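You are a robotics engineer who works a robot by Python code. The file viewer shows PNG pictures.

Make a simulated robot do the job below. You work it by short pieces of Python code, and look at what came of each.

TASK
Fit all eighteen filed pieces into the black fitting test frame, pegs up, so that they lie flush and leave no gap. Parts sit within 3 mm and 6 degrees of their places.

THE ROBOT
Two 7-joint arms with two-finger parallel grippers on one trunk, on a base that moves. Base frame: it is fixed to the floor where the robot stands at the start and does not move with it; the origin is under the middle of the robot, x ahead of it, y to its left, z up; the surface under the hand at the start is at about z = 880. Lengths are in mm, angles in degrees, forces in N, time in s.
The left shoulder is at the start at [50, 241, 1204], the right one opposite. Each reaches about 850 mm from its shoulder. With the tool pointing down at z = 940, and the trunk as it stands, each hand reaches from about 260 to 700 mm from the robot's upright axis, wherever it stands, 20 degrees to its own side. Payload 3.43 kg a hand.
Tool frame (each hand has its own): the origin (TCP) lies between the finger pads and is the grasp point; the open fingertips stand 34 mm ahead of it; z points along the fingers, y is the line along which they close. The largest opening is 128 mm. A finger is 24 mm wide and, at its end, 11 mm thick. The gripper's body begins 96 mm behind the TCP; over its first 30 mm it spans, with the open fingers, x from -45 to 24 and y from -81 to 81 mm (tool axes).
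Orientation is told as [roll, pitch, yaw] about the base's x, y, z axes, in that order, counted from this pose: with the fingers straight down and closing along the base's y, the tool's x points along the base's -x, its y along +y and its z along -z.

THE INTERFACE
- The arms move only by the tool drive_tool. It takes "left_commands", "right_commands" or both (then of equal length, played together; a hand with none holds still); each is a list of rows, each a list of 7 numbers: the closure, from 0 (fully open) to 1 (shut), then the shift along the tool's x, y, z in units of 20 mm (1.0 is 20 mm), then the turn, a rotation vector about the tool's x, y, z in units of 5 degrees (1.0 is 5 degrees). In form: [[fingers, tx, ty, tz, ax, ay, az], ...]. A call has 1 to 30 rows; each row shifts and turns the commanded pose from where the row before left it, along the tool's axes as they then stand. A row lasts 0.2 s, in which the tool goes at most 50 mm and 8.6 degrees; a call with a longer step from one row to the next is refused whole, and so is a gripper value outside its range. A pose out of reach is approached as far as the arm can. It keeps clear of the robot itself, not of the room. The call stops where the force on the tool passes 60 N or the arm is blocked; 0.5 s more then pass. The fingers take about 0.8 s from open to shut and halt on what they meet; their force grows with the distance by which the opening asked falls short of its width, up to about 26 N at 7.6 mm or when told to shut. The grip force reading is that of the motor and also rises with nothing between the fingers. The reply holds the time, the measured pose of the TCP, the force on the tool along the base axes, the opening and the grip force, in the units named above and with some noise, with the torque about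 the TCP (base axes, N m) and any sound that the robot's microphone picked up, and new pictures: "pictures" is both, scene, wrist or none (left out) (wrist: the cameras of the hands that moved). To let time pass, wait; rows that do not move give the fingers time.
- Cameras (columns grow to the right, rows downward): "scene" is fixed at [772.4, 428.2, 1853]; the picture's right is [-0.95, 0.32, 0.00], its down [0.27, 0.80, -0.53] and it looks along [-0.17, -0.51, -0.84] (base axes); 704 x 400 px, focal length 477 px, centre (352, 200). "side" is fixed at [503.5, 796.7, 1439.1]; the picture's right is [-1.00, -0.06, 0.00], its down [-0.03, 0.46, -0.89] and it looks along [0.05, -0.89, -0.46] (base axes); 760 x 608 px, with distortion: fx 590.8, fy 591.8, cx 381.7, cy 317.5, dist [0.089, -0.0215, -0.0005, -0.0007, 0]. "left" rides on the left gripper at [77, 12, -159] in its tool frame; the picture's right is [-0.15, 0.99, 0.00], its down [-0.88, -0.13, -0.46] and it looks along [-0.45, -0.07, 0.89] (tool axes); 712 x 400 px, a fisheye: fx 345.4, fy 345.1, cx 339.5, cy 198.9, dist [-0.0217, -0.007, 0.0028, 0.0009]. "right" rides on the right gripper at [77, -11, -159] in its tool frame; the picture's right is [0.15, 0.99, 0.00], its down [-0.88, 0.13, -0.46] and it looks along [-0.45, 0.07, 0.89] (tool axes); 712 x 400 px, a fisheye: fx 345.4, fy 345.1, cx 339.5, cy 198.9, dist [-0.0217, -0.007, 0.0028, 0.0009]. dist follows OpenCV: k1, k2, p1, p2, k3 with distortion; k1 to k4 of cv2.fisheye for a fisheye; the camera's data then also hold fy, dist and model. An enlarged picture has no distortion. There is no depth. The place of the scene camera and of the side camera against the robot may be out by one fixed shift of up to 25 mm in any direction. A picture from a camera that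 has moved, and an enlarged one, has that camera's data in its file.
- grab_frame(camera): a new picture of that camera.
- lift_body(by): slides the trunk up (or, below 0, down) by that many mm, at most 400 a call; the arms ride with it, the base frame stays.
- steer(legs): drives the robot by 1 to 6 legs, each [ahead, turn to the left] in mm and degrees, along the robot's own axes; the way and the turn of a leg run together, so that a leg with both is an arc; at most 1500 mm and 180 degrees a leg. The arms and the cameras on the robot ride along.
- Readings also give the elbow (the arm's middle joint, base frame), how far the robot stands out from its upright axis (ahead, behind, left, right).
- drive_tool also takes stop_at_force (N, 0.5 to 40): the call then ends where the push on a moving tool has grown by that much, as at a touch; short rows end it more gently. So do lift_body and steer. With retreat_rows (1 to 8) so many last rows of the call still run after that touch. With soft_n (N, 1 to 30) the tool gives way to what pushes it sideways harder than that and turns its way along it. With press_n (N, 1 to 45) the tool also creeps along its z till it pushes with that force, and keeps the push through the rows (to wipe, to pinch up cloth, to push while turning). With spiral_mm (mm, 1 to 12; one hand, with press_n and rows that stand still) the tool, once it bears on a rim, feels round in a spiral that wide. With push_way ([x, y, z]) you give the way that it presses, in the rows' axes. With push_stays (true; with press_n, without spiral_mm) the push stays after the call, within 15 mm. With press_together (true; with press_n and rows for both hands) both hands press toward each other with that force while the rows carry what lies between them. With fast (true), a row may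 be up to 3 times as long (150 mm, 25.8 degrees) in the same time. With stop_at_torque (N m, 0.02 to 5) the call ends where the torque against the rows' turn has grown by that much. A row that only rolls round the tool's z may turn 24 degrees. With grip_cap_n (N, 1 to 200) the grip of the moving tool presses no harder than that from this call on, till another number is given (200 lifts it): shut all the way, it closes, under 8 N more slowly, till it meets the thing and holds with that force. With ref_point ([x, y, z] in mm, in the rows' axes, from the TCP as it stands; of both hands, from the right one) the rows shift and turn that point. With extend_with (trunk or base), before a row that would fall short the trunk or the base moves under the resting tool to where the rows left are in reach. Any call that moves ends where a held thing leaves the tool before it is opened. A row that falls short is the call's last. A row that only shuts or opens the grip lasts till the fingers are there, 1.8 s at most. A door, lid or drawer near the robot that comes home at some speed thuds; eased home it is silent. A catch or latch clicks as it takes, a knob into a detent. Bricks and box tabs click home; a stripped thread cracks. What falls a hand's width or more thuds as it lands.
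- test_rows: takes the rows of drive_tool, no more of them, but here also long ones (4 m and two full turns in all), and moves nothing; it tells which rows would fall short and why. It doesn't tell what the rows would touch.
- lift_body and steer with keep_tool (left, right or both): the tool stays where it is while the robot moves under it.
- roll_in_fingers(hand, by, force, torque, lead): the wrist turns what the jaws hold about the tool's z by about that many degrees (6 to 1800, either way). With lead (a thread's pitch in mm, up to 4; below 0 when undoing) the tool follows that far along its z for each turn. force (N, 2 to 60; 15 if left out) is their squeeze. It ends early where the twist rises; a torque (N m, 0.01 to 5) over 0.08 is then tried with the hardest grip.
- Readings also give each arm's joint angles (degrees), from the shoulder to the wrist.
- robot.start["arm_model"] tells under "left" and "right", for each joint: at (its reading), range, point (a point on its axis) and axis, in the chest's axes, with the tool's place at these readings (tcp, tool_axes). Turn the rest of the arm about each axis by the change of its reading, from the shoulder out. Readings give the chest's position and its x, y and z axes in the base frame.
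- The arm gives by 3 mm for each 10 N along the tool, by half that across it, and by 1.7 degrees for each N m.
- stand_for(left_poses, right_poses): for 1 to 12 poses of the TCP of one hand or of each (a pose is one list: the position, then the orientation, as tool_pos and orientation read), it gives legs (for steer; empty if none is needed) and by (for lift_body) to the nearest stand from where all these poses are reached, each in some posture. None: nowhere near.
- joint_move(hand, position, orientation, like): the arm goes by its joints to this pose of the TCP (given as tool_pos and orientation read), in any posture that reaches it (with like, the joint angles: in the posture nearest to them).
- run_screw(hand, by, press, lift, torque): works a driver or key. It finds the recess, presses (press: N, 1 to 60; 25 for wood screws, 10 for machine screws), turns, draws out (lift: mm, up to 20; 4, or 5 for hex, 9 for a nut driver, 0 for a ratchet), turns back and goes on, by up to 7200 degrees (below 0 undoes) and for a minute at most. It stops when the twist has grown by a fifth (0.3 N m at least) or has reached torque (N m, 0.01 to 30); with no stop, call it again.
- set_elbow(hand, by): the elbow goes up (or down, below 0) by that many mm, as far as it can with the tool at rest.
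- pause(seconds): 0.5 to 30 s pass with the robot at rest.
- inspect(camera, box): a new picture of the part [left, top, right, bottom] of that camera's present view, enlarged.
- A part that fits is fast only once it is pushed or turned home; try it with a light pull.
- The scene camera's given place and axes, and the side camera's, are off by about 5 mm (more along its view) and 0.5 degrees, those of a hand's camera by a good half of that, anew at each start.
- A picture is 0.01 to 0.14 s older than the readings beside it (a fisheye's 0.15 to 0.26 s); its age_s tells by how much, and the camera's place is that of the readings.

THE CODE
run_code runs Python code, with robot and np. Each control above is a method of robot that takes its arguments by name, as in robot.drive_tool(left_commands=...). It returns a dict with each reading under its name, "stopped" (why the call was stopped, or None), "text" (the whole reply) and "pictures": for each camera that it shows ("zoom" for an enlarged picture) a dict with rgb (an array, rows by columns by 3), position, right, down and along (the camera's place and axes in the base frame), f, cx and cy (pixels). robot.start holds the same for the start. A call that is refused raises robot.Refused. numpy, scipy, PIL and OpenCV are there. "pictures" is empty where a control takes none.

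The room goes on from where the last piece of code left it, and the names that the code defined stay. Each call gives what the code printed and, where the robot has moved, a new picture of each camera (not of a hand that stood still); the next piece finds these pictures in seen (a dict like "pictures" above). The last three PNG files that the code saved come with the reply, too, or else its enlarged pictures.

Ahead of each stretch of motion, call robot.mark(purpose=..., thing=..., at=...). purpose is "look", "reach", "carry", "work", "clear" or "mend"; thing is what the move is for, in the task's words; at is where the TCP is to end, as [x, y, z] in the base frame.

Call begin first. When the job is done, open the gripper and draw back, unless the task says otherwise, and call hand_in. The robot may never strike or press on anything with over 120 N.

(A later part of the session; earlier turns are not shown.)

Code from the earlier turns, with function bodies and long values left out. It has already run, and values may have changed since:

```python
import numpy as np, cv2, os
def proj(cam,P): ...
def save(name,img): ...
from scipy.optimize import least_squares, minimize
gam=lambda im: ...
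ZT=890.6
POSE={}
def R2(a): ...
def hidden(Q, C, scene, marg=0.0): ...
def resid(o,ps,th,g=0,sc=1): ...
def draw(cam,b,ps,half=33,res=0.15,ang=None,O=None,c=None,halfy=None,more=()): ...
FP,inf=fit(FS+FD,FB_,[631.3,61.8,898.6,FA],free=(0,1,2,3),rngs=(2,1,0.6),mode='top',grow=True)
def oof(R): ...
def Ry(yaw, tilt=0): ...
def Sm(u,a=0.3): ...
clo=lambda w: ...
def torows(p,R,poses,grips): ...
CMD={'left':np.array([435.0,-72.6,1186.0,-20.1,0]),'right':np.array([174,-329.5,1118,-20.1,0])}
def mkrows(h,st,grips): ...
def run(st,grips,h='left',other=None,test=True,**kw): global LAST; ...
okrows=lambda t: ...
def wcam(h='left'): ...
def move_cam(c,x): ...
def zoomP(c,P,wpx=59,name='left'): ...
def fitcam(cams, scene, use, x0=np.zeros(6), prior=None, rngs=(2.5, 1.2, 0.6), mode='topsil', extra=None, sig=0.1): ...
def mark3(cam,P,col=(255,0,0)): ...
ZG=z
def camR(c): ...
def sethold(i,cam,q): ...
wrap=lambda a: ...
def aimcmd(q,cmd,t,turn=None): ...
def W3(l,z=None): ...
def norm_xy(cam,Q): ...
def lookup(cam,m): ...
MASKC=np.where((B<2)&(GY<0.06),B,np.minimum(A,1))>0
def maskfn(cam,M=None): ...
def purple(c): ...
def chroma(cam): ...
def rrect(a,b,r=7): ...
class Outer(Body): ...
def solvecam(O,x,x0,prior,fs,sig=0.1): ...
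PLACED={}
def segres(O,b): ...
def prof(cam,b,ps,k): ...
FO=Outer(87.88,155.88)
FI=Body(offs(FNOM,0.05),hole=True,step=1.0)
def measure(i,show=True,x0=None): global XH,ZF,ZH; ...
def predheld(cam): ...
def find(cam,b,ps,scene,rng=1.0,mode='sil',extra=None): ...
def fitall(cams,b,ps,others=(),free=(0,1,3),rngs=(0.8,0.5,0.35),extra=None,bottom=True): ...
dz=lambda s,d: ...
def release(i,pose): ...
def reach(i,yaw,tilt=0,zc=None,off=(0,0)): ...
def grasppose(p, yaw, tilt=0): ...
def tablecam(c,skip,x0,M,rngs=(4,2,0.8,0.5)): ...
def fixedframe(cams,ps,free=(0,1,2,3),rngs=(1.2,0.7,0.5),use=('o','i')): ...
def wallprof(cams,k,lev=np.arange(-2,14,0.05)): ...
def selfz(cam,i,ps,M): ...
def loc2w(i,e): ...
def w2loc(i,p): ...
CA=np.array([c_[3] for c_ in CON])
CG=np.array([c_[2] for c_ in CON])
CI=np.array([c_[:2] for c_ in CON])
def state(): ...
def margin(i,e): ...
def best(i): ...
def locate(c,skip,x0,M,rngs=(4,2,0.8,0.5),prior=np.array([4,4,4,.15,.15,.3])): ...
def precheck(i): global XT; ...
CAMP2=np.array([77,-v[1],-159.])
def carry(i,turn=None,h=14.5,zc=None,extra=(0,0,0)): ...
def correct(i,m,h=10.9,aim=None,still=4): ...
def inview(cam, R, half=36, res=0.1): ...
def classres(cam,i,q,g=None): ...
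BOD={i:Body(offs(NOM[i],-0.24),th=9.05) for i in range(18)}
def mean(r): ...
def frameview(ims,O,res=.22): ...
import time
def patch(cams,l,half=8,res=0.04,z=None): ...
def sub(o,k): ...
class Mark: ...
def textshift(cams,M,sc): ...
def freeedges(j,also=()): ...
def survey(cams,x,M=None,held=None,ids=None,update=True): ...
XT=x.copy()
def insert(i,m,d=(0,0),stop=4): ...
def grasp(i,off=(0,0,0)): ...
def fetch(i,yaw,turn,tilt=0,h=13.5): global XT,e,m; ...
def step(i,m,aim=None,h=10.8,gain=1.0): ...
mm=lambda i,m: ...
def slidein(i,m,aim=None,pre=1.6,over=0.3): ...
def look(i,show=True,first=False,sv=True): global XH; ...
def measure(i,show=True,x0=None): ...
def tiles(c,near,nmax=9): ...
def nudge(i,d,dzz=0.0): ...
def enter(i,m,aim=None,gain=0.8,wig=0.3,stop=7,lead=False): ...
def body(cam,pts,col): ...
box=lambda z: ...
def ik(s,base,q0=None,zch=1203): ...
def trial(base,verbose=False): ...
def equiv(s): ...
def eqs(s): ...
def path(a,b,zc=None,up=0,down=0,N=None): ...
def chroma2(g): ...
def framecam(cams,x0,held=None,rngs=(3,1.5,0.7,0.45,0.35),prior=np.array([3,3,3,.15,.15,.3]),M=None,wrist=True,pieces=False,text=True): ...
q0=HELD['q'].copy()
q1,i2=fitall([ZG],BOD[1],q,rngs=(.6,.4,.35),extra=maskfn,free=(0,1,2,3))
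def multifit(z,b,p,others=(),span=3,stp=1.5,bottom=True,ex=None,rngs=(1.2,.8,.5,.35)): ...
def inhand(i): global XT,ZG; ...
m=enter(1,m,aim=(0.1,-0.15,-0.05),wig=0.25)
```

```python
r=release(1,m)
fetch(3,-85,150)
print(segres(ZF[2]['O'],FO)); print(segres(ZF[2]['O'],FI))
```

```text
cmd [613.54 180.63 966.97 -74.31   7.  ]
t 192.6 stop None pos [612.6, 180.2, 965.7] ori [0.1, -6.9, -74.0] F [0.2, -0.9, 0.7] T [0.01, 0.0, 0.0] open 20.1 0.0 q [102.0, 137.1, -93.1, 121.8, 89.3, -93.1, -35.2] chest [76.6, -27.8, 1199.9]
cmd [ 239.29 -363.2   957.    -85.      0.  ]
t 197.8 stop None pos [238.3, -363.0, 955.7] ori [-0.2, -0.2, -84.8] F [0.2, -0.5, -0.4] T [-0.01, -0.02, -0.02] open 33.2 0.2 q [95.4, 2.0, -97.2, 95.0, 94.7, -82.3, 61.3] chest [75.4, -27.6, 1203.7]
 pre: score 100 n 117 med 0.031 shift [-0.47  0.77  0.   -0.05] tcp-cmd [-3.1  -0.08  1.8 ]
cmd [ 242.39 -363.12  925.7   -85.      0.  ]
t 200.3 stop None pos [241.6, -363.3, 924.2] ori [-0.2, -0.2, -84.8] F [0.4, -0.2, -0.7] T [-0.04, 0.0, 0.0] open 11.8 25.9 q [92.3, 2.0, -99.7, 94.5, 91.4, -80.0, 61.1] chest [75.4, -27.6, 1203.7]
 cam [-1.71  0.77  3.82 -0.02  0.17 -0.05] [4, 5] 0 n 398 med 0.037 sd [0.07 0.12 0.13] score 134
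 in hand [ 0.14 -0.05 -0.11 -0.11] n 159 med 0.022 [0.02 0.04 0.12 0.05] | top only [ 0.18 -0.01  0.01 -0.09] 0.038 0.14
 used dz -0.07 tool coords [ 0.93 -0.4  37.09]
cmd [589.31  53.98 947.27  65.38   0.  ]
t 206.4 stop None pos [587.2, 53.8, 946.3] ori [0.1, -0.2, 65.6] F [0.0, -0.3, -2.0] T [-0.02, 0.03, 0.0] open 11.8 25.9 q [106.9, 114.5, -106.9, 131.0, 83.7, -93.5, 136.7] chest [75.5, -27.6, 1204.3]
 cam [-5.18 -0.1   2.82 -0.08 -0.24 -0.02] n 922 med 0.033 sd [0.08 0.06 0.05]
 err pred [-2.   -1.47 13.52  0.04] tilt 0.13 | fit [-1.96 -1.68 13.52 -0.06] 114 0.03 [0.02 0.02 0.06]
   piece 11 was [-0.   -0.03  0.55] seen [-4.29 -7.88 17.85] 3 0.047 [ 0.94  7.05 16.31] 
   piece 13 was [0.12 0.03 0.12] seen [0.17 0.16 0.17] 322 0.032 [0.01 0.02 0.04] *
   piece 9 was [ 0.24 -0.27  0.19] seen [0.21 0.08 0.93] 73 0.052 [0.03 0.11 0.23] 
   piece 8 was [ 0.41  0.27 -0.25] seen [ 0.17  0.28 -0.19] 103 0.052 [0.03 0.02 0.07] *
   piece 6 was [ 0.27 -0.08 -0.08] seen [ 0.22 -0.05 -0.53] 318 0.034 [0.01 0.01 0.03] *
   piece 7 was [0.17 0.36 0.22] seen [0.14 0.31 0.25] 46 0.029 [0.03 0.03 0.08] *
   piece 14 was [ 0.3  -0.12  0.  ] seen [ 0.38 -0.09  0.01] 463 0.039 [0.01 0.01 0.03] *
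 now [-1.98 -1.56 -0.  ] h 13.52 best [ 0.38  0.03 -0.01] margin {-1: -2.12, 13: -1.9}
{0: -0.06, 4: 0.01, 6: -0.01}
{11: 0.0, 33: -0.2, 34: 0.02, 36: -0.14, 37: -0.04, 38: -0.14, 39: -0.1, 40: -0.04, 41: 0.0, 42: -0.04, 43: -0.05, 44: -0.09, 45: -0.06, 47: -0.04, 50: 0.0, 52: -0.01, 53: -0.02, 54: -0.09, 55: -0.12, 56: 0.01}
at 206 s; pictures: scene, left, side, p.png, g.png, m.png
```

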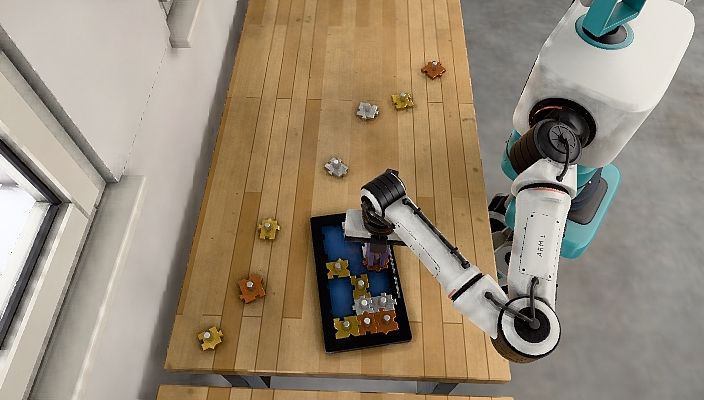

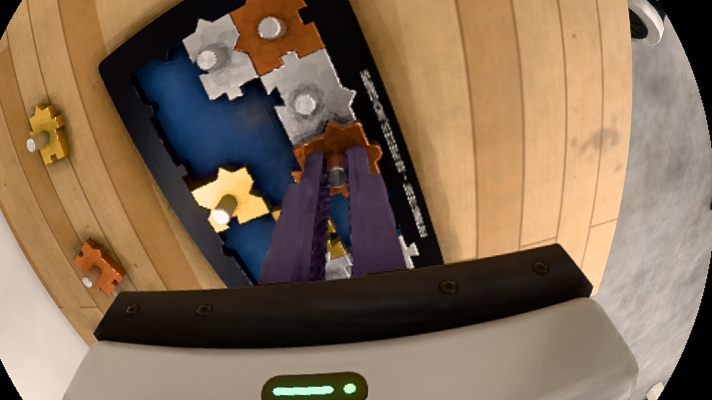

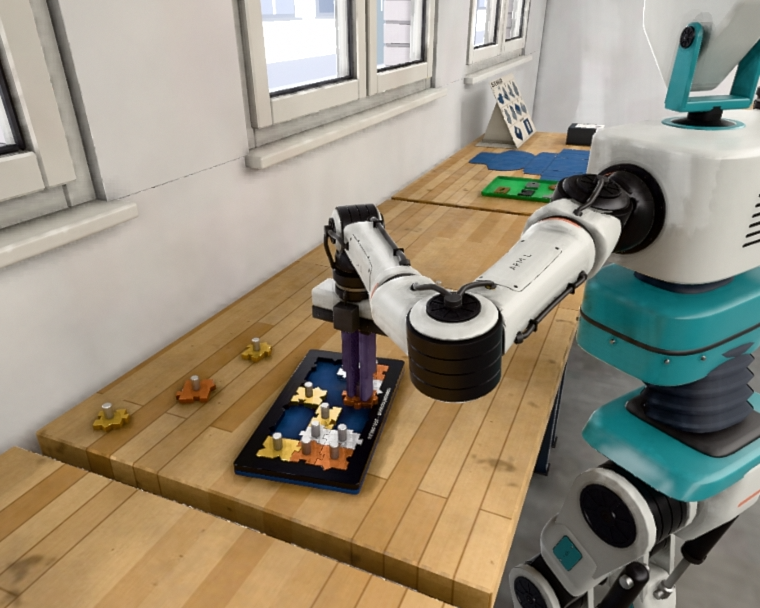

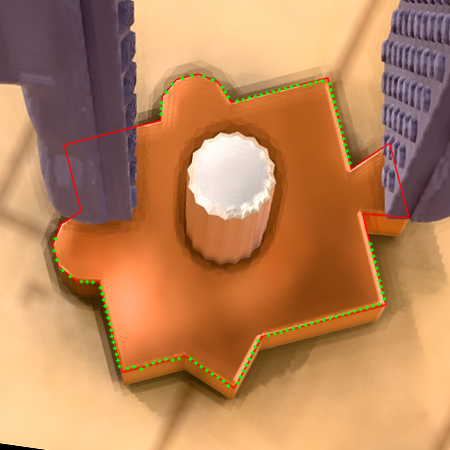

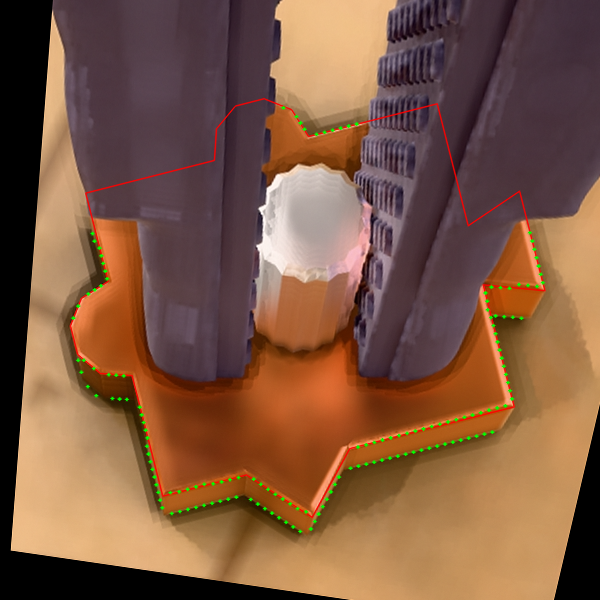

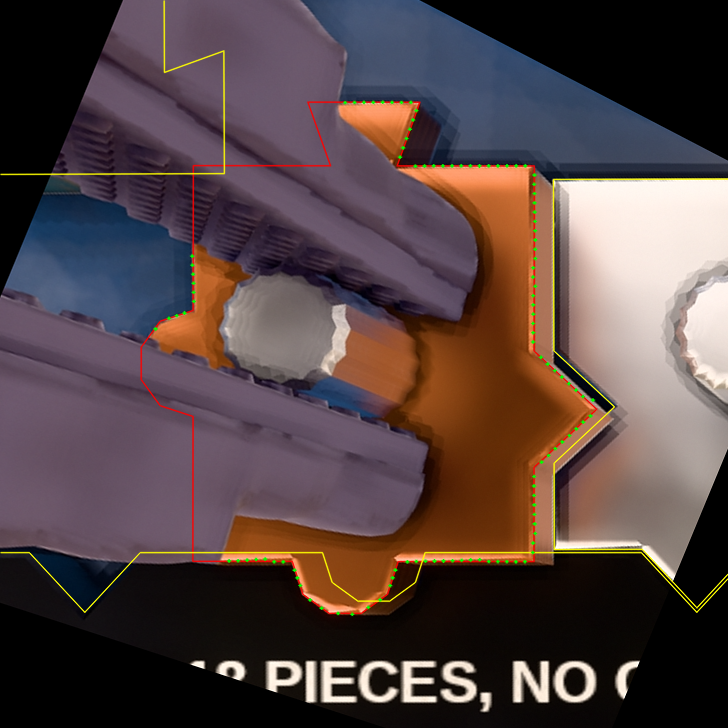

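```python
m=step(3,m,aim=(0.3,0.05,0))
```

```text
cmd [591.84  55.15 944.55  65.38   0.  ]
t 208.1 stop None pos [590.9, 54.9, 943.5] ori [0.1, -0.2, 65.6] F [0.3, -0.2, -1.2] T [-0.02, 0.02, 0.01] open 11.8 25.7 q [106.5, 114.4, -107.3, 130.4, 83.3, -92.8, 136.2] chest [75.5, -27.6, 1204.3]
 cam [-4.31  0.43  1.36 -0.13 -0.23 -0.06] n 905 med 0.029 sd [0.08 0.07 0.05]
 err pred [ 0.24 -0.15 10.15  0.01] tilt 0.06 | fit [ 0.3  -0.4  10.15 -0.03] 115 0.044 [0.02 0.03 0.07]
 now [ 0.27 -0.25 -0.01] h 10.15 best [ 0.38  0.03 -0.01] margin {-1: 0.25, 13: 0.32}
 asked [2.28 1.61 0.  ] got [ 2.25  1.31 -0.01]
at 208 s; pictures: scene, left, side, m.png
```

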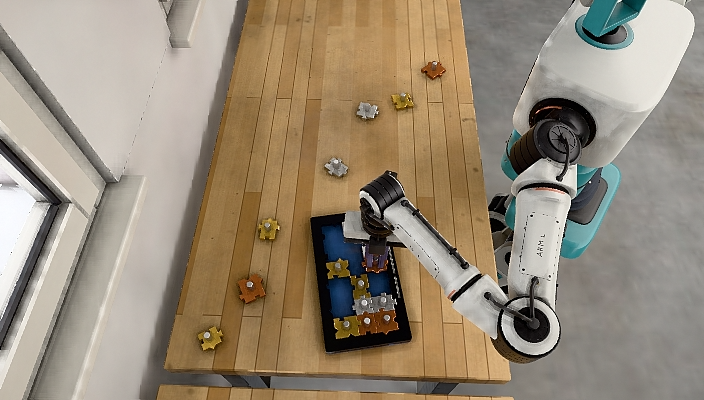

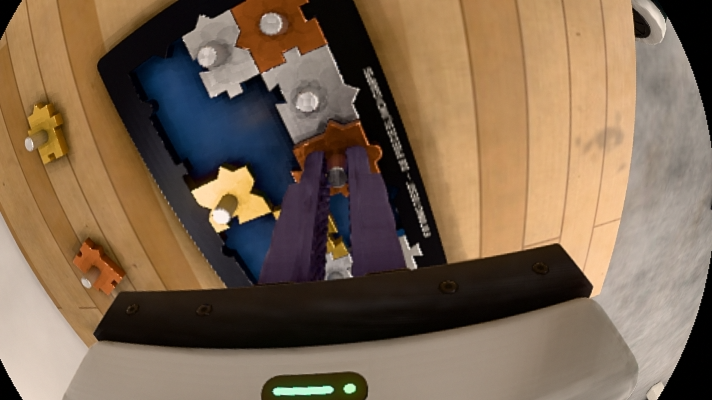

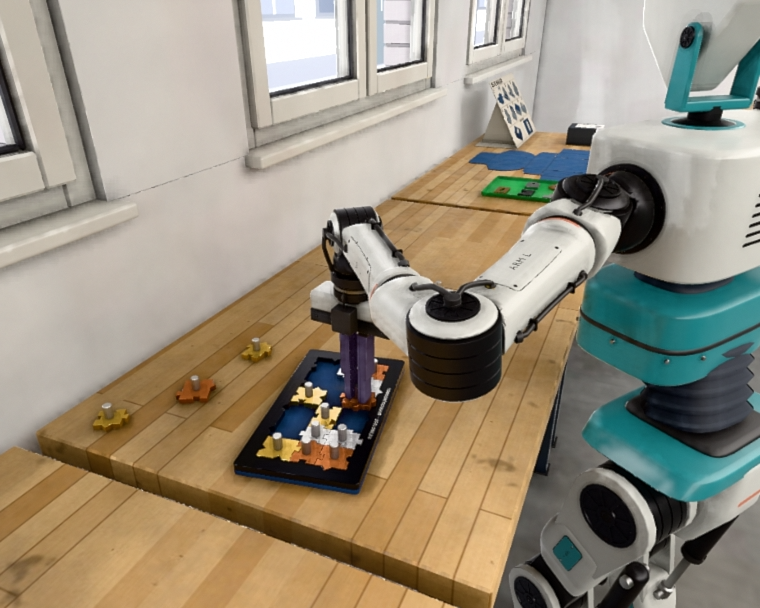

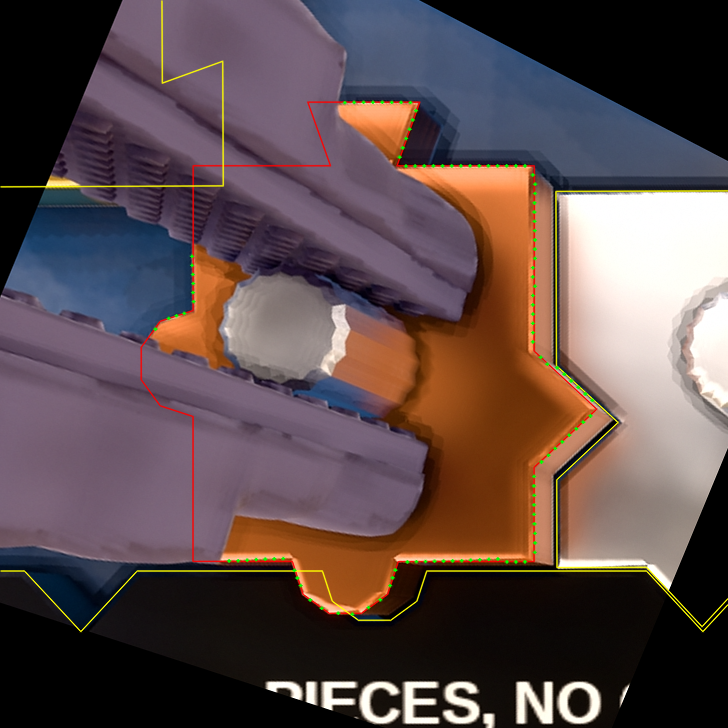

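```python
r=insert(3,m,d=(0,0.2)); m=look(3)
```

```text
cmd [591.87  55.35 934.05  65.38   0.  ]
t 210.5 stop None pos [590.0, 55.5, 932.4] ori [0.1, -0.2, 65.6] F [-0.3, -0.6, -1.7] T [-0.02, 0.01, 0.02] open 11.8 25.9 q [105.6, 114.4, -108.9, 130.2, 82.1, -90.7, 136.1] chest [75.4, -27.6, 1204.3]
left_mean force: [-0.06, -0.01, -1.32]
 cam [-3.72  0.34  2.56 -0.14 -0.35  0.04] n 825 med 0.025 sd [0.08 0.07 0.06]
 err pred [ 0.63  0.16 -0.07  0.01] tilt 0.05 | fit [ 0.66 -0.02 -0.07  0.02] 115 0.033 [0.02 0.02 0.06]
 now [0.63 0.16 0.01] h -0.07 best [ 0.38  0.03 -0.01] margin {-1: 0.45, 13: 0.4}
at 211 s; pictures: scene, left, side, m.png
```

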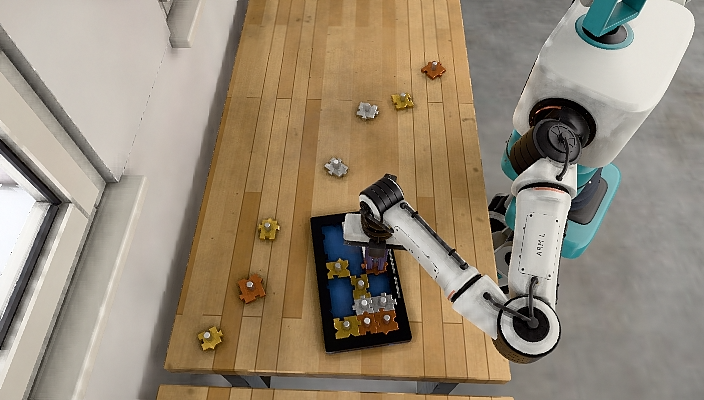

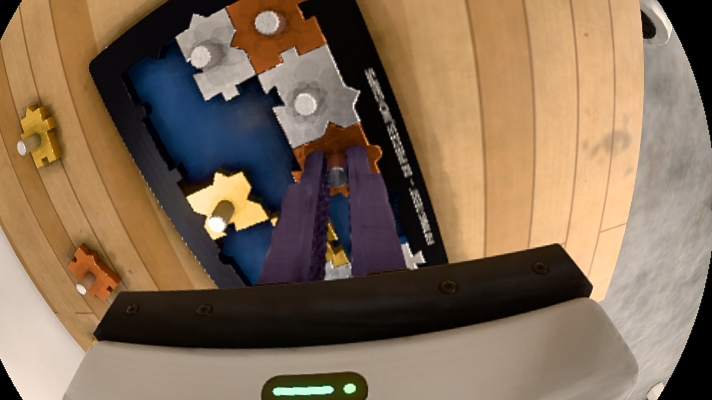

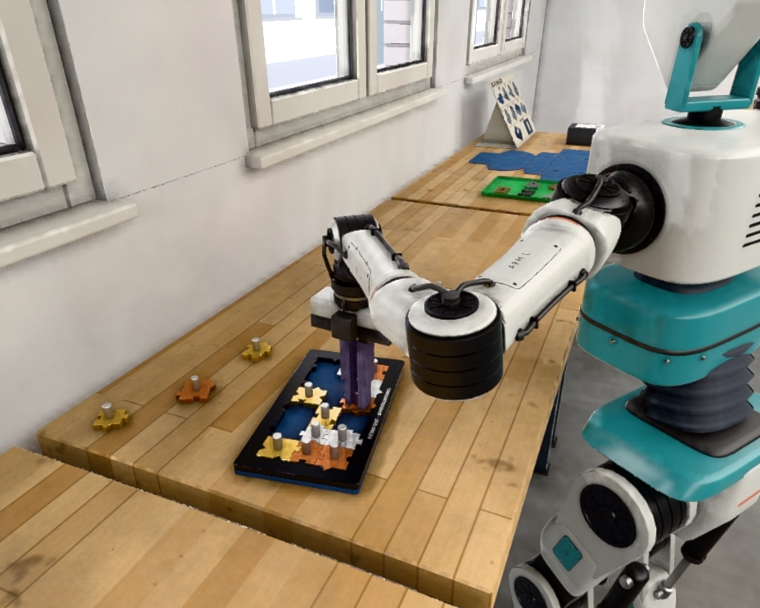

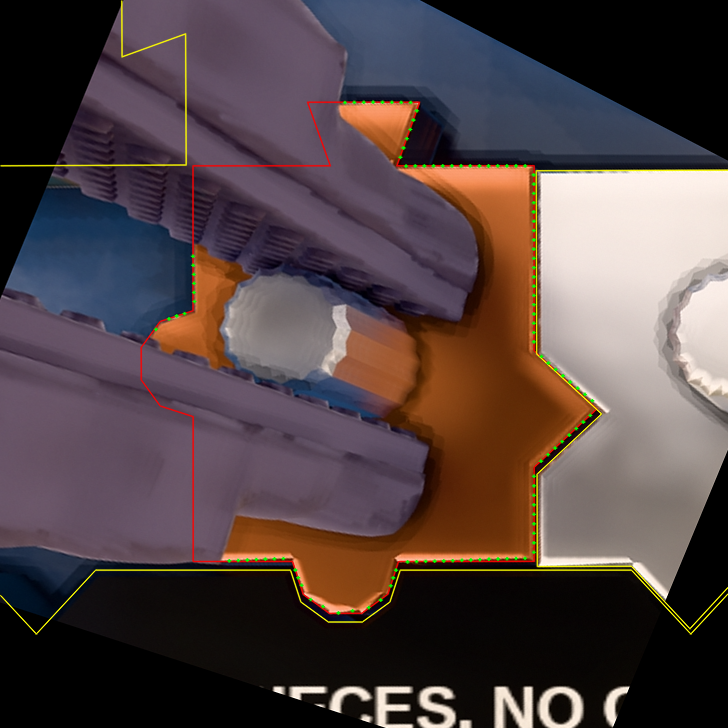

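```python
def outlook(extra):
    sv=dict(PLACED); PLACED.update(extra); out={}
    s=state(); fr=np.concatenate([[3*j,3*j+1,3*j+2] for j in range(18) if j not in PLACED]); k=np.abs(CA[:,fr]).sum(1)>0
    def f(y):
        s[fr]=y; w=np.exp(-(CG+CA@s-0.5)[k]/0.08); return w.sum(),-(w@CA[k][:,fr])/0.08
    r=minimize(f,np.zeros(len(fr)),jac=True,method='L-BFGS-B'); s[fr]=r.x; cl=CG+CA@s
    for j in range(18):
        if j not in PLACED: out[j]=(round(float(cl[(CI==j).any(1)].min()),2),tuple(s[3*j:3*j+2].round(2)))
    PLACED.clear(); PLACED.update(sv); return out
for e_ in((0.64,0.1,0),(0.3,0.1,0)): print(e_,{k:(v[0],[float(u) for u in v[1]]) for k,v in outlook({3:loc2w(3,e_)}).items()})
```

```text
(0.64, 0.1, 0) {2: (0.35, [-0.09, -0.0]), 4: (0.38, [-0.08, -0.03]), 5: (0.35, [-0.09, 0.13]), 10: (0.49, [0.17, 0.11]), 15: (0.46, [-0.18, -0.0]), 16: (0.53, [0.35, -0.04]), 17: (0.54, [0.41, 0.14])}
(0.3, 0.1, 0) {2: (0.35, [-0.09, -0.0]), 4: (0.38, [-0.08, -0.03]), 5: (0.35, [-0.09, 0.13]), 10: (0.49, [0.13, 0.11]), 15: (0.46, [-0.18, -0.0]), 16: (0.53, [0.3, -0.04]), 17: (0.65, [0.21, 0.16])}
at 211 s; pictures: none, as the robot has not moved
```

```python
r=release(3,loc2w(3,(0.64,0.1,0.01)))
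fetch(17,20,-110,tilt=18)
print(segres(ZF[2]['O'],FO)); print(segres(ZF[2]['O'],FI))
```

```text
cmd [591.87  55.35 966.05  65.38   0.  ]
t 212.1 stop None pos [590.0, 54.8, 964.1] ori [0.0, -0.2, 65.6] F [-1.2, 0.3, 0.7] T [0.0, -0.02, 0.0] open 20.3 0.0 q [106.5, 114.3, -102.6, 130.8, 86.4, -96.3, 136.4] chest [75.3, -27.7, 1204.3]
cmd [952.54  90.68 959.04  20.    18.  ]
t 215.3 stop None pos [951.2, 91.0, 959.0] ori [-0.1, -18.0, 20.0] F [0.5, 0.1, -0.1] T [-0.01, 0.02, 0.0] open 30.2 0.1 q [93.2, 73.7, -100.7, 42.5, 83.8, -72.3, 44.5] chest [76.6, -27.3, 1202.6]
 pre: score 104 n 138 med 0.079 shift [2.57 0.7  0.   0.22] tcp-cmd [-5.4  -0.6   2.93]
cmd [957.94  91.28 927.74  20.    18.  ]
t 217.5 stop None pos [955.7, 92.8, 927.9] ori [-0.1, -18.0, 20.0] F [-1.0, -0.1, -0.5] T [0.0, 0.04, 0.0] open 12.2 25.8 q [87.8, 71.1, -101.3, 37.7, 88.0, -67.6, 42.8] chest [76.6, -27.3, 1202.6]
 cam [-3.85  0.11  3.   -0.05  0.    0.  ] [] 0 n 0 med 0 sd [9. 9. 9.] score 119
 in hand [ 0.2   0.06 -0.29 -0.06] n 133 med 0.071 [0.12 0.04 0.17 0.09] | top only [ 0.02 -0.   -0.14 -0.2 ] 0.025 0.17
 used dz -0.27 tool coords [ 5.22  0.04 40.3 ]
cmd [630.84  52.85 949.51 -89.98  18.  ]
t 222.4 stop None pos [629.2, 52.0, 947.6] ori [-0.1, -18.2, -89.7] F [0.4, 0.9, -0.6] T [0.02, -0.01, -0.02] open 12.2 25.7 q [105.8, 123.1, -104.3, 121.2, 93.3, -79.2, -37.9] chest [76.7, -27.3, 1203.1]
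 cam [-2.28  1.43  1.65 -0.24 -0.18 -0.11] n 935 med 0.039 sd [0.06 0.05 0.03]
 err pred [ 0.28  0.47 12.9   0.24] tilt 0.41 | fit [ 0.27  0.62 12.9   0.08] 94 0.047 [0.03 0.04 0.1 ]
   piece 13 was [0.17 0.16 0.17] seen [-0.06  0.36  0.01] 210 0.039 [0.01 0.03 0.05] *
   piece 9 was [ 0.24 -0.27  0.19] seen [ 0.17  0.14 -0.01] 116 0.024 [0.02 0.02 0.07] *
   piece 7 was [0.14 0.31 0.25] seen [0.05 0.52 0.04] 288 0.044 [0.01 0.01 0.04] *
   piece 14 was [ 0.38 -0.09  0.01] seen [ 0.36 -0.06 -0.29] 430 0.049 [0.02 0.01 0.03] *
   piece 3 was [0.64 0.1  0.01] seen [ 0.51  0.54 -0.1 ] 282 0.053 [0.01 0.02 0.05] *
 now [0.27 0.53 0.18] h 12.9 best [ 0.3   0.39 -0.02] margin {3: 0.47, 7: 0.68, 14: 0.43}
{0: -0.03, 4: -0.0, 6: 0.07}
{10: -0.01, 12: 0.36, 13: -0.19, 37: -0.0, 40: 0.02, 41: -0.22, 43: -0.03, 45: -0.02, 46: -0.16, 47: -0.02, 50: -0.01, 51: -0.01, 52: -0.03, 53: -0.09, 56: -0.04, 57: 0.07, 58: -0.15, 59: -0.12}
at 222 s; pictures: scene, left, side, p.png, g.png, m.png
```

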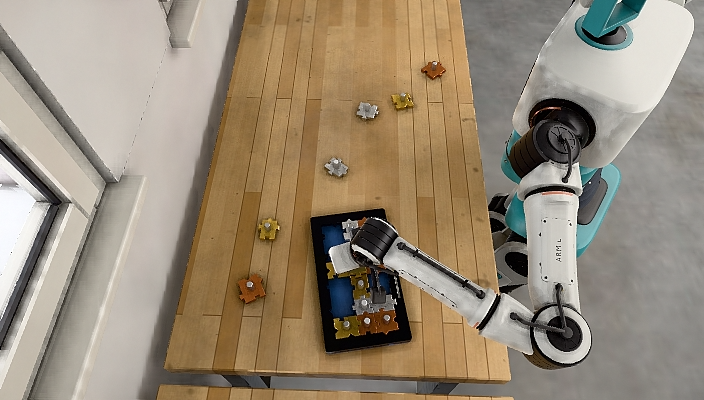

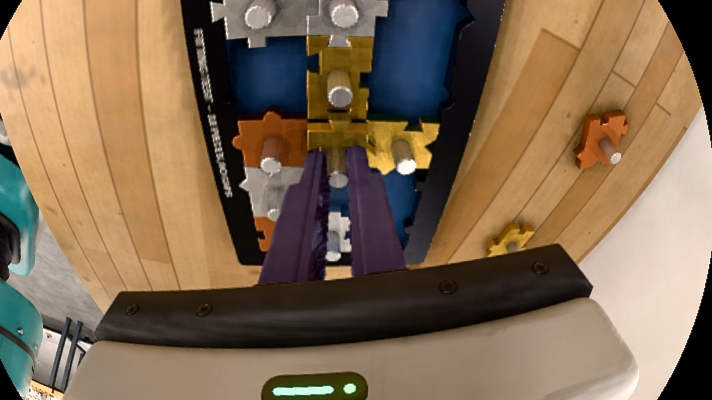

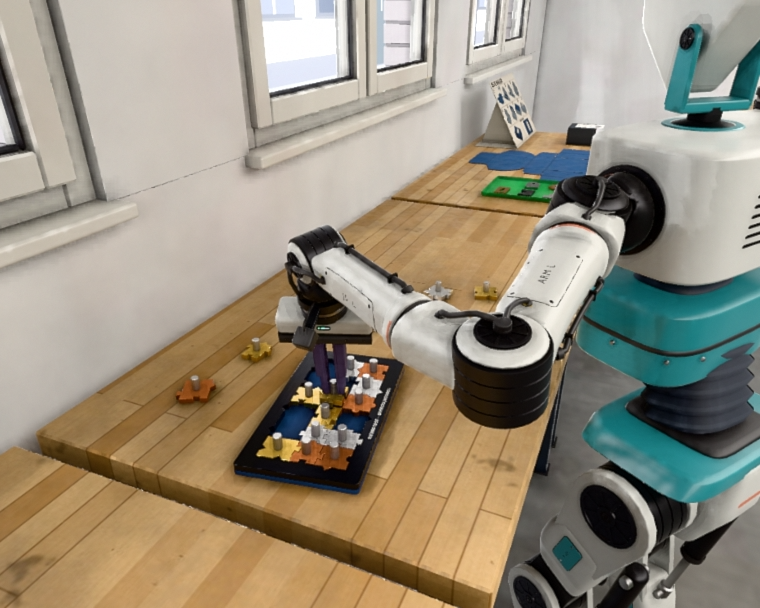

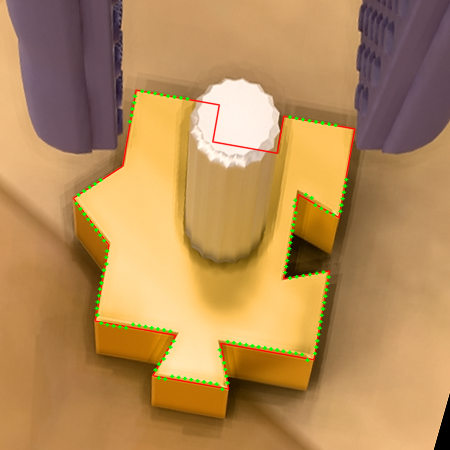

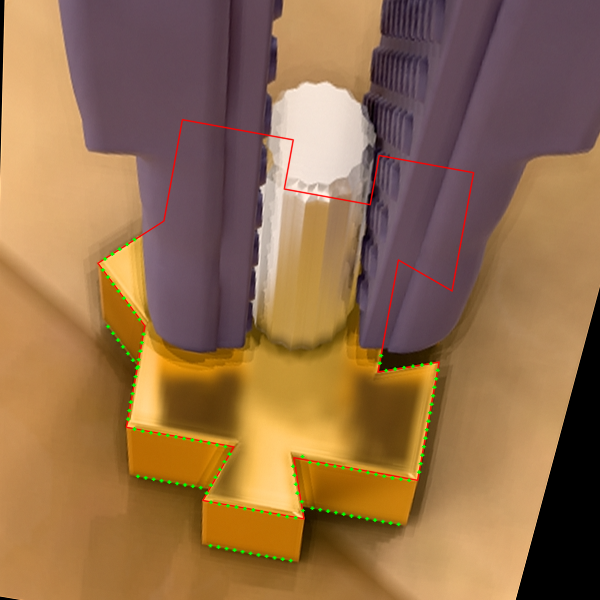

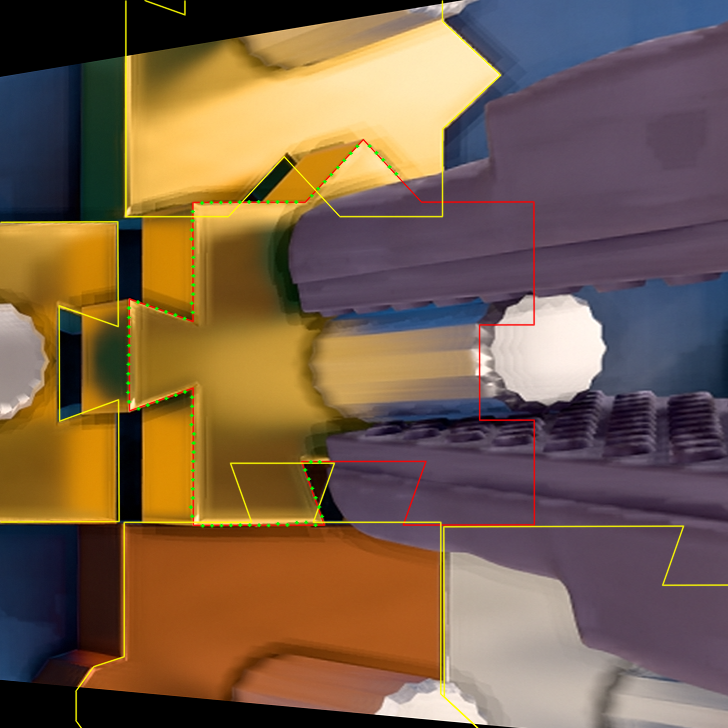

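```python
for j,e_ in {13:(0.1,0.15,0.1),9:(0.22,-0.2,0.1),7:(0.1,0.33,0.15),14:(0.36,-0.12,-0.1),3:(0.57,0.25,-0.05)}.items(): PLACED[j]=loc2w(j,e_)
r=insert(17,m,d=(0,-0.1),stop=5); m=look(17)
survey(ZF[0],ZF[1],held=(BOD[17],m),update=False)
```

```text
cmd [630.83  52.75 936.26 -89.98  18.  ]
t 225.0 stop None pos [630.1, 52.0, 935.9] ori [-0.1, -18.2, -89.7] F [-0.3, 0.7, 0.0] T [0.0, -0.02, -0.03] open 12.2 26.1 q [105.5, 123.1, -105.9, 120.9, 92.5, -77.5, -38.2] chest [76.7, -27.3, 1198.5]
left_mean force: [-0.15, -0.12, -0.37]
 cam [-3.01  2.62  3.06 -0.19 -0.23 -0.23] n 852 med 0.043 sd [0.06 0.05 0.03]
 err pred [0.38 0.12 0.45 0.26] tilt 0.44 | fit [0.37 0.27 0.45 0.15] 86 0.032 [0.03 0.02 0.09]
 now [0.38 0.12 0.26] h 0.45 best [ 0.35  0.19 -0.03] margin {3: 0.51, 7: 0.61, 14: 0.55}
   piece 13 was [0.1  0.15 0.1 ] seen [-0.13  0.36 -0.01] 100 0.033 [0.02 0.05 0.07] *
   piece 9 was [ 0.22 -0.2   0.1 ] seen [0.15 0.08 0.05] 107 0.021 [0.02 0.03 0.08] *
   piece 7 was [0.1  0.33 0.15] seen [0.09 0.35 0.21] 92 0.042 [0.03 0.02 0.1 ] *
   piece 14 was [ 0.36 -0.12 -0.1 ] seen [ 0.31 -0.16 -0.22] 259 0.052 [0.02 0.02 0.05] *
   piece 3 was [ 0.57  0.25 -0.05] seen [ 0.49  0.46 -0.21] 159 0.058 [0.02 0.02 0.06] *
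at 225 s; pictures: scene, left, side, m.png
```

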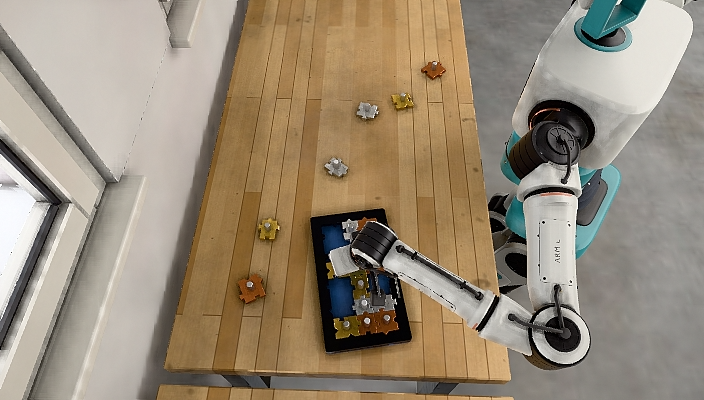

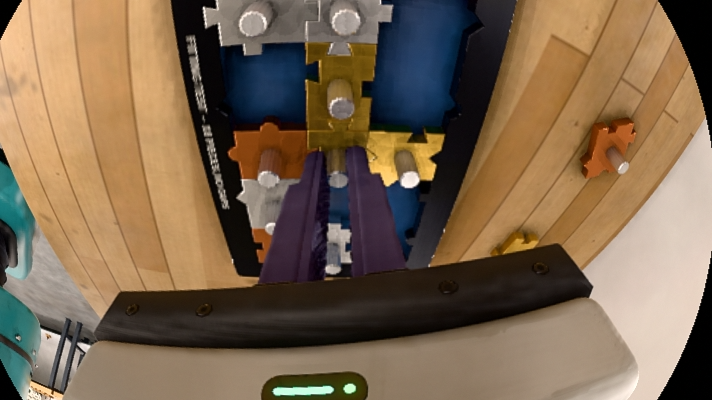

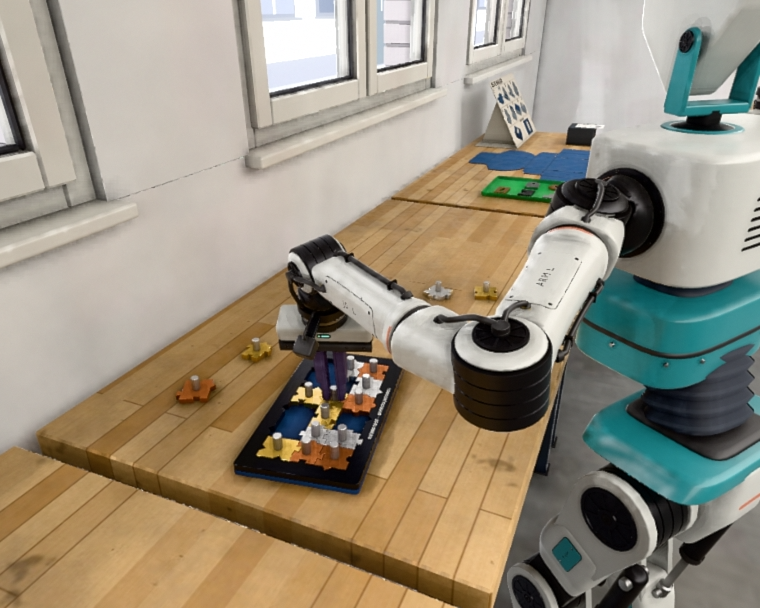

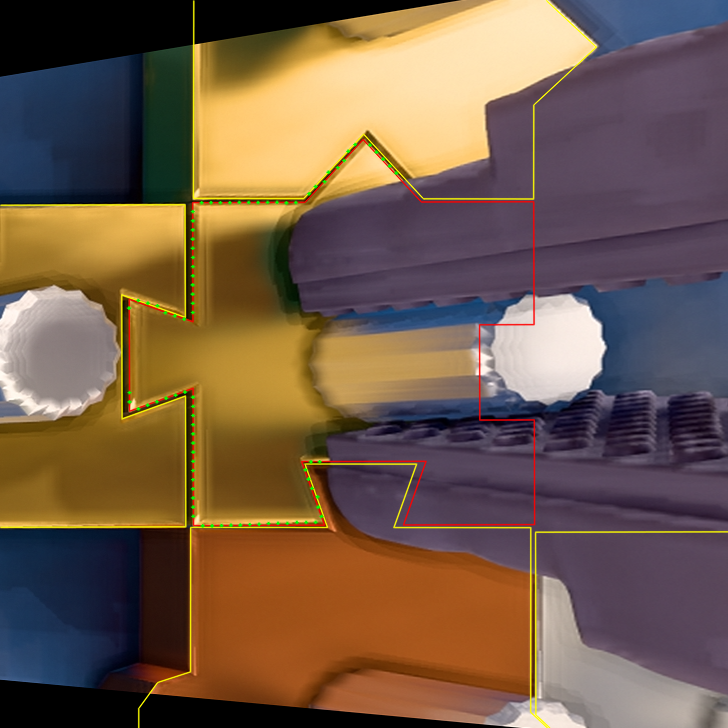

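```python
r=release(17,loc2w(17,(0.38,0.15,0.2)))
KEEP=dict(PLACED)
fetch(15,-70,101)
print(segres(ZF[2]['O'],FO)); print(segres(ZF[2]['O'],FI))
```

```text
cmd [630.83  52.75 968.26 -89.98  18.  ]
t 226.8 stop None pos [628.8, 52.6, 967.2] ori [0.0, -18.1, -89.7] F [-0.3, 0.4, 0.0] T [0.02, 0.01, 0.03] open 20.2 0.1 q [105.2, 122.8, -99.5, 121.6, 95.6, -82.6, -36.9] chest [76.6, -27.4, 1198.4]
cmd [ 788.37 -112.19  957.    -70.      0.  ]
t 228.9 stop None pos [786.5, -112.1, 956.8] ori [0.0, -0.1, -69.7] F [-0.1, -0.6, -0.6] T [0.01, -0.02, 0.0] open 30.4 0.0 q [97.6, 67.0, -103.9, 70.6, 95.2, -84.4, -13.0] chest [76.0, -27.8, 1205.8]
 pre: score 125 n 131 med 0.063 shift [-0.62 -1.32  0.    0.08] tcp-cmd [-5.89 -0.17  2.3 ]
cmd [ 794.27 -112.02  925.7   -70.      0.  ]
t 231.3 stop None pos [793.2, -112.8, 925.5] ori [0.0, -0.1, -69.8] F [-0.5, -0.1, -0.1] T [0.02, 0.03, -0.02] open 12.2 26.2 q [93.4, 65.7, -104.0, 67.8, 95.5, -80.3, -14.6] chest [76.0, -27.7, 1205.8]
 cam [-2.98 -0.35  4.94 -0.1  -0.14  0.09] [10] 2 n 314 med 0.041 sd [0.09 0.1  0.18] score 175
 in hand [0.6  1.05 0.29 0.06] n 193 med 0.02 [0.01 0.04 0.1  0.04] | top only [0.65 1.02 0.15 0.09] 0.036 0.17
 used dz 0.27 tool coords [ 0.78  1.34 37.66]
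cmd [690.63 125.57 946.93  31.3    0.  ]
t 236.0 stop None pos [690.4, 126.5, 944.7] ori [-0.1, 0.0, 31.4] F [-0.3, 0.5, -2.4] T [0.0, -0.02, 0.04] open 12.2 26.0 q [109.0, 115.2, -105.4, 107.4, 83.0, -94.1, 78.2] chest [75.6, -28.7, 1204.1]
 cam [-0.43  0.58  2.13 -0.2  -0.01  0.09] n 474 med 0.032 sd [0.08 0.13 0.04]
 err pred [ 5.95 -1.53 11.59 -0.22] tilt 0.51 | fit [ 6.01 -1.61 11.59 -0.23] 123 0.025 [0.03 0.02 0.05]
   piece 11 was [-0.   -0.03  0.55] seen [ 0.65 -0.18  1.08] 24 0.033 [0.05 0.43 1.11] 
   piece 9 was [ 0.22 -0.2   0.1 ] seen [ 0.02 -0.14  0.18] 97 0.016 [0.08 0.02 0.06] 
   piece 12 was [ 0.05 -0.13  0.08] seen [ 1.03 -0.05  0.03] 95 0.043 [0.13 0.03 0.06] 
   piece 6 was [ 0.22 -0.05 -0.53] seen [-0.01  0.01 -0.43] 2 0.0 [0.33 0.09 0.12] 
   piece 7 was [0.1  0.33 0.15] seen [0.63 0.34 0.42] 94 0.056 [0.05 0.07 0.17] 
   piece 14 was [ 0.36 -0.12 -0.1 ] seen [ 1.62  0.02 -0.12] 370 0.072 [0.02 0.02 0.05] *
   piece 0 was [ 0.29  0.06 -0.27] seen [ 1.51 -0.09  0.08] 87 0.048 [0.1  0.03 0.09] 
   piece 1 was [ 0.01 -0.41 -0.11] seen [ 2.13 -0.25  0.27] 174 0.039 [0.04 0.01 0.06] *
   piece 17 was [0.38 0.15 0.2 ] seen [-4.41 -0.05  0.05] 10 0.007 [0.65 0.42 1.97] 
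 now [ 5.98 -1.56 -0.22] h 11.59 best [-0.17 -0.01  0.04] margin {-1: -5.64, 11: -0.9, 12: -5.36}
{2: -0.0, 6: -0.03}
{34: 0.02, 35: 0.05, 36: -0.01, 37: 0.05, 40: -0.24, 41: 0.05, 42: -0.11, 43: 0.0, 45: -0.28, 46: -0.03, 47: 0.02, 50: -0.01, 51: 0.19, 52: -0.14, 53: 0.23, 54: -0.12, 56: 0.01}
at 236 s; pictures: scene, left, side, p.png, g.png, m.png
```

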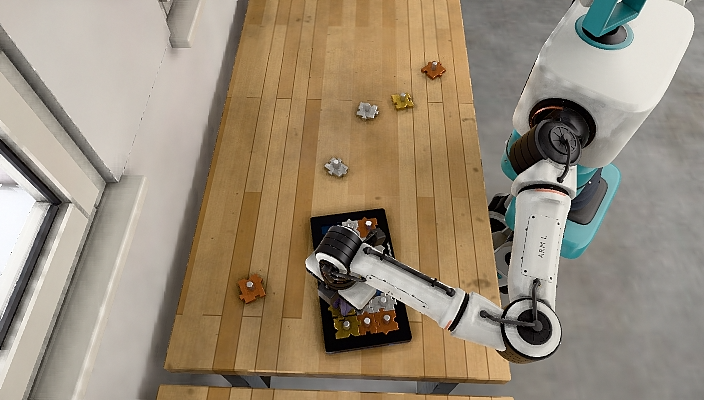

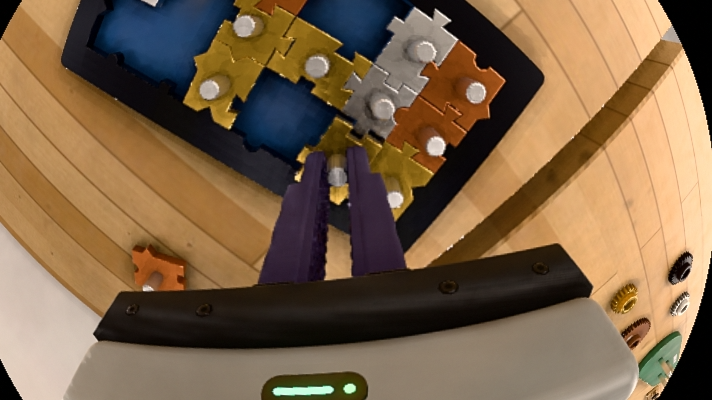

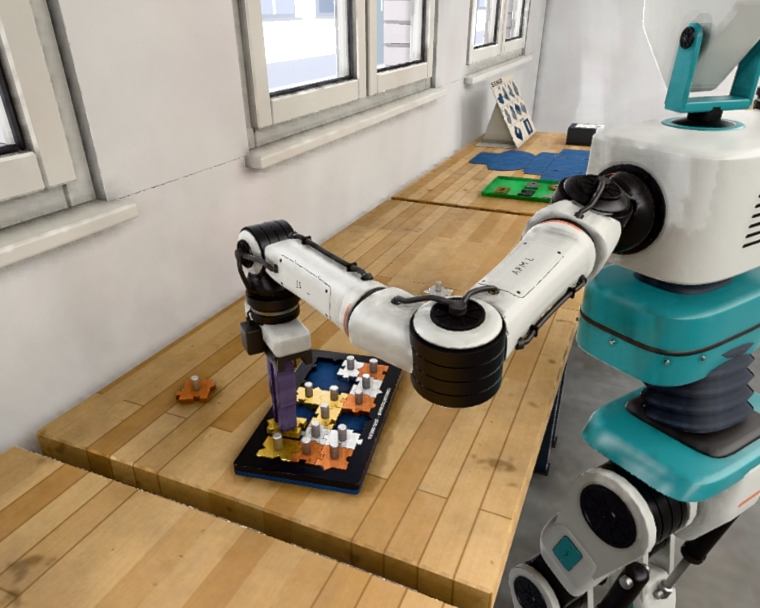

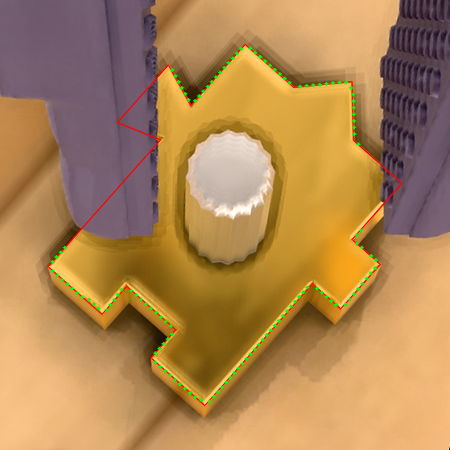

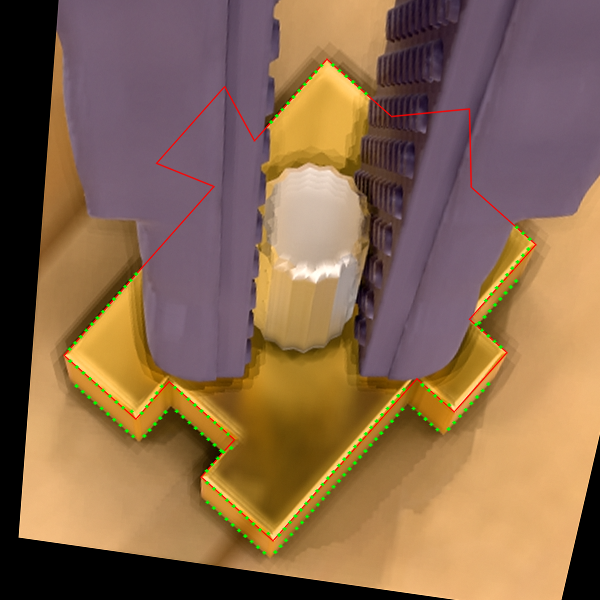

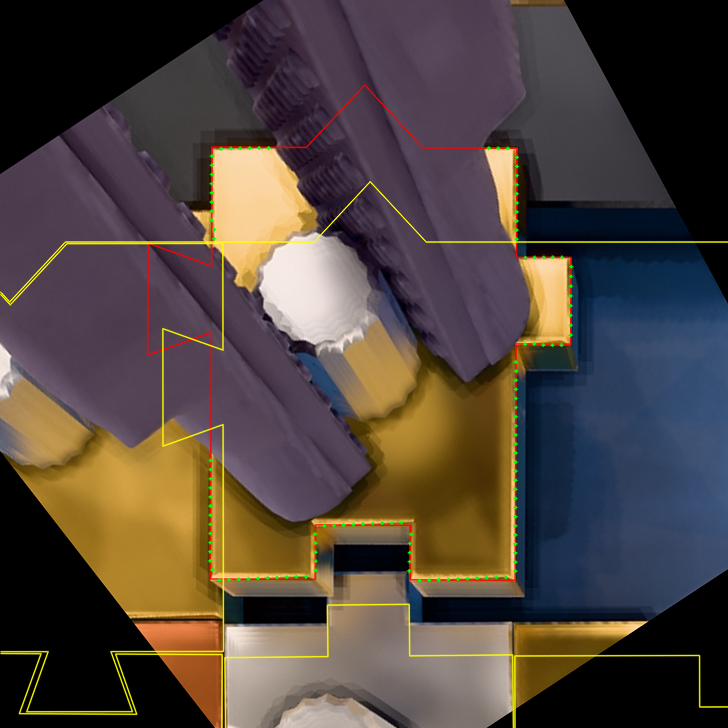

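```python
PLACED.clear(); PLACED.update(KEEP)
def seedcam(cams,x0,held=None,span=7,stp=0.25):
    # edge-strength vote over xy shifts, with frame and seated pieces
    g=np.arange(-span,span+.01,stp); S=np.zeros((len(g),len(g))); cc=[move_cam(c_,x0) for c_ in cams]
    half=(105,175); res=0.2
    for c_ in cc:
        gi=gam(c_['rgb'].astype(np.float32)); C=c_['position']; mk=maskfn(c_)
        sc=[(BOD[j],p) for j,p in PLACED.items()]+([held] if held else [])
        for b,ps in [(FO,FP),(FI,FP)]+[(BOD[j],p) for j,p in PLACED.items()]:
            P=b.P[::2]@R2(ps[3]).T+ps[:2]; N=b.N[::2]@R2(ps[3]).T; Q=np.c_[P,np.full(len(P),ps[2])]; uv=proj(c_,Q)
            ok=((uv>60)&(uv<650)).all(1)&~mk(Q,C)
            if held: ok&=~hidden(Q,C,[held])
            if ok.sum()<3: continue
            D=np.stack(np.meshgrid(g,g,indexing='ij'),-1)@R2(FP[3]).T
            v=[]
            for s_ in(-.3,.3):
                Wp=P[ok][None,None]+s_*N[ok]+D[:,:,None]; u=proj(c_,np.concatenate([Wp,np.full(Wp.shape[:-1]+(1,),ps[2])],-1)).astype(np.float32)
                v.append(cv2.remap(gi,u[...,0].reshape(len(g)**2,-1),u[...,1].reshape(len(g)**2,-1),cv2.INTER_LINEAR,borderMode=cv2.BORDER_REPLICATE))
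            S+=np.minimum(np.linalg.norm(v[0]-v[1],axis=-1),50).sum(1).reshape(S.shape)
    a,b=np.unravel_index(S.argmax(),S.shape); x=np.array(x0,float); x[:2]-=R2(FP[3])@[g[a],g[b]]
    return x,(g[a],g[b],S.max()/np.median(S))
t0=time.time()
c=wcam(); q0,_=predheld(move_cam(c,ZF[1]))
xs,inf=seedcam(ZF[0],ZF[1],held=(BOD[15],q0)); print(xs.round(2),inf,time.time()-t0)
XH=xs
m=look(15)
print(segres(ZF[2]['O'],FO)); print(segres(ZF[2]['O'],FI))
survey(ZF[0],ZF[1],held=(BOD[15],m),update=False)
```

```text
[-4.37  1.29  2.13 -0.2  -0.01  0.09] (np.float64(4.0), np.float64(0.0), np.float64(6.254922177103971)) 1.5433151721954346
 cam [-4.44  1.36  2.1  -0.22 -0.06  0.09] n 775 med 0.049 sd [0.08 0.06 0.02]
 err pred [ 2.03 -1.5  11.61 -0.21] tilt 0.53 | fit [ 2.09 -1.58 11.61 -0.22] 123 0.024 [0.03 0.02 0.05]
 now [ 2.05 -1.53 -0.22] h 11.61 best [-0.18  0.    0.  ] margin {-1: -2.21, 11: -0.87, 12: -1.65}
{0: -0.14, 2: 0.0, 4: -0.01, 6: -0.0}
{10: -0.28, 34: 0.02, 35: -0.07, 36: -0.01, 37: -0.05, 40: -0.06, 41: 0.03, 42: 0.01, 43: -0.07, 45: -0.1, 46: 0.04, 47: -0.11, 50: -0.04, 51: -0.16, 52: 0.06, 53: -0.01, 54: -0.21, 56: -0.01}
   piece 11 was [-0.   -0.03  0.55] seen [-0.05  0.12  0.47] 38 0.005 [0.02 0.08 0.1 ] 
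   piece 9 was [ 0.22 -0.2   0.1 ] seen [ 0.12 -0.13  0.2 ] 108 0.022 [0.02 0.02 0.07] *
   piece 12 was [ 0.05 -0.13  0.08] seen [-0.01 -0.03  0.06] 50 0.04 [0.06 0.03 0.09] *
   piece 6 was [ 0.22 -0.05 -0.53] seen [ 0.56 -0.42  1.2 ] 34 0.043 [0.11 0.16 0.5 ] 
   piece 7 was [0.1  0.33 0.15] seen [0.22 0.37 0.36] 8 0.002 [0.17 0.55 1.97] 
   piece 14 was [ 0.36 -0.12 -0.1 ] seen [0.36 0.01 0.22] 257 0.054 [0.02 0.01 0.04] *
   piece 0 was [ 0.29  0.06 -0.27] seen [ 0.19 -0.1   0.12] 64 0.027 [0.04 0.02 0.1 ] *
   piece 1 was [ 0.01 -0.41 -0.11] seen [-0.04 -0.22  0.37] 229 0.056 [0.02 0.02 0.05] *
at 236 s; pictures: m.png
```

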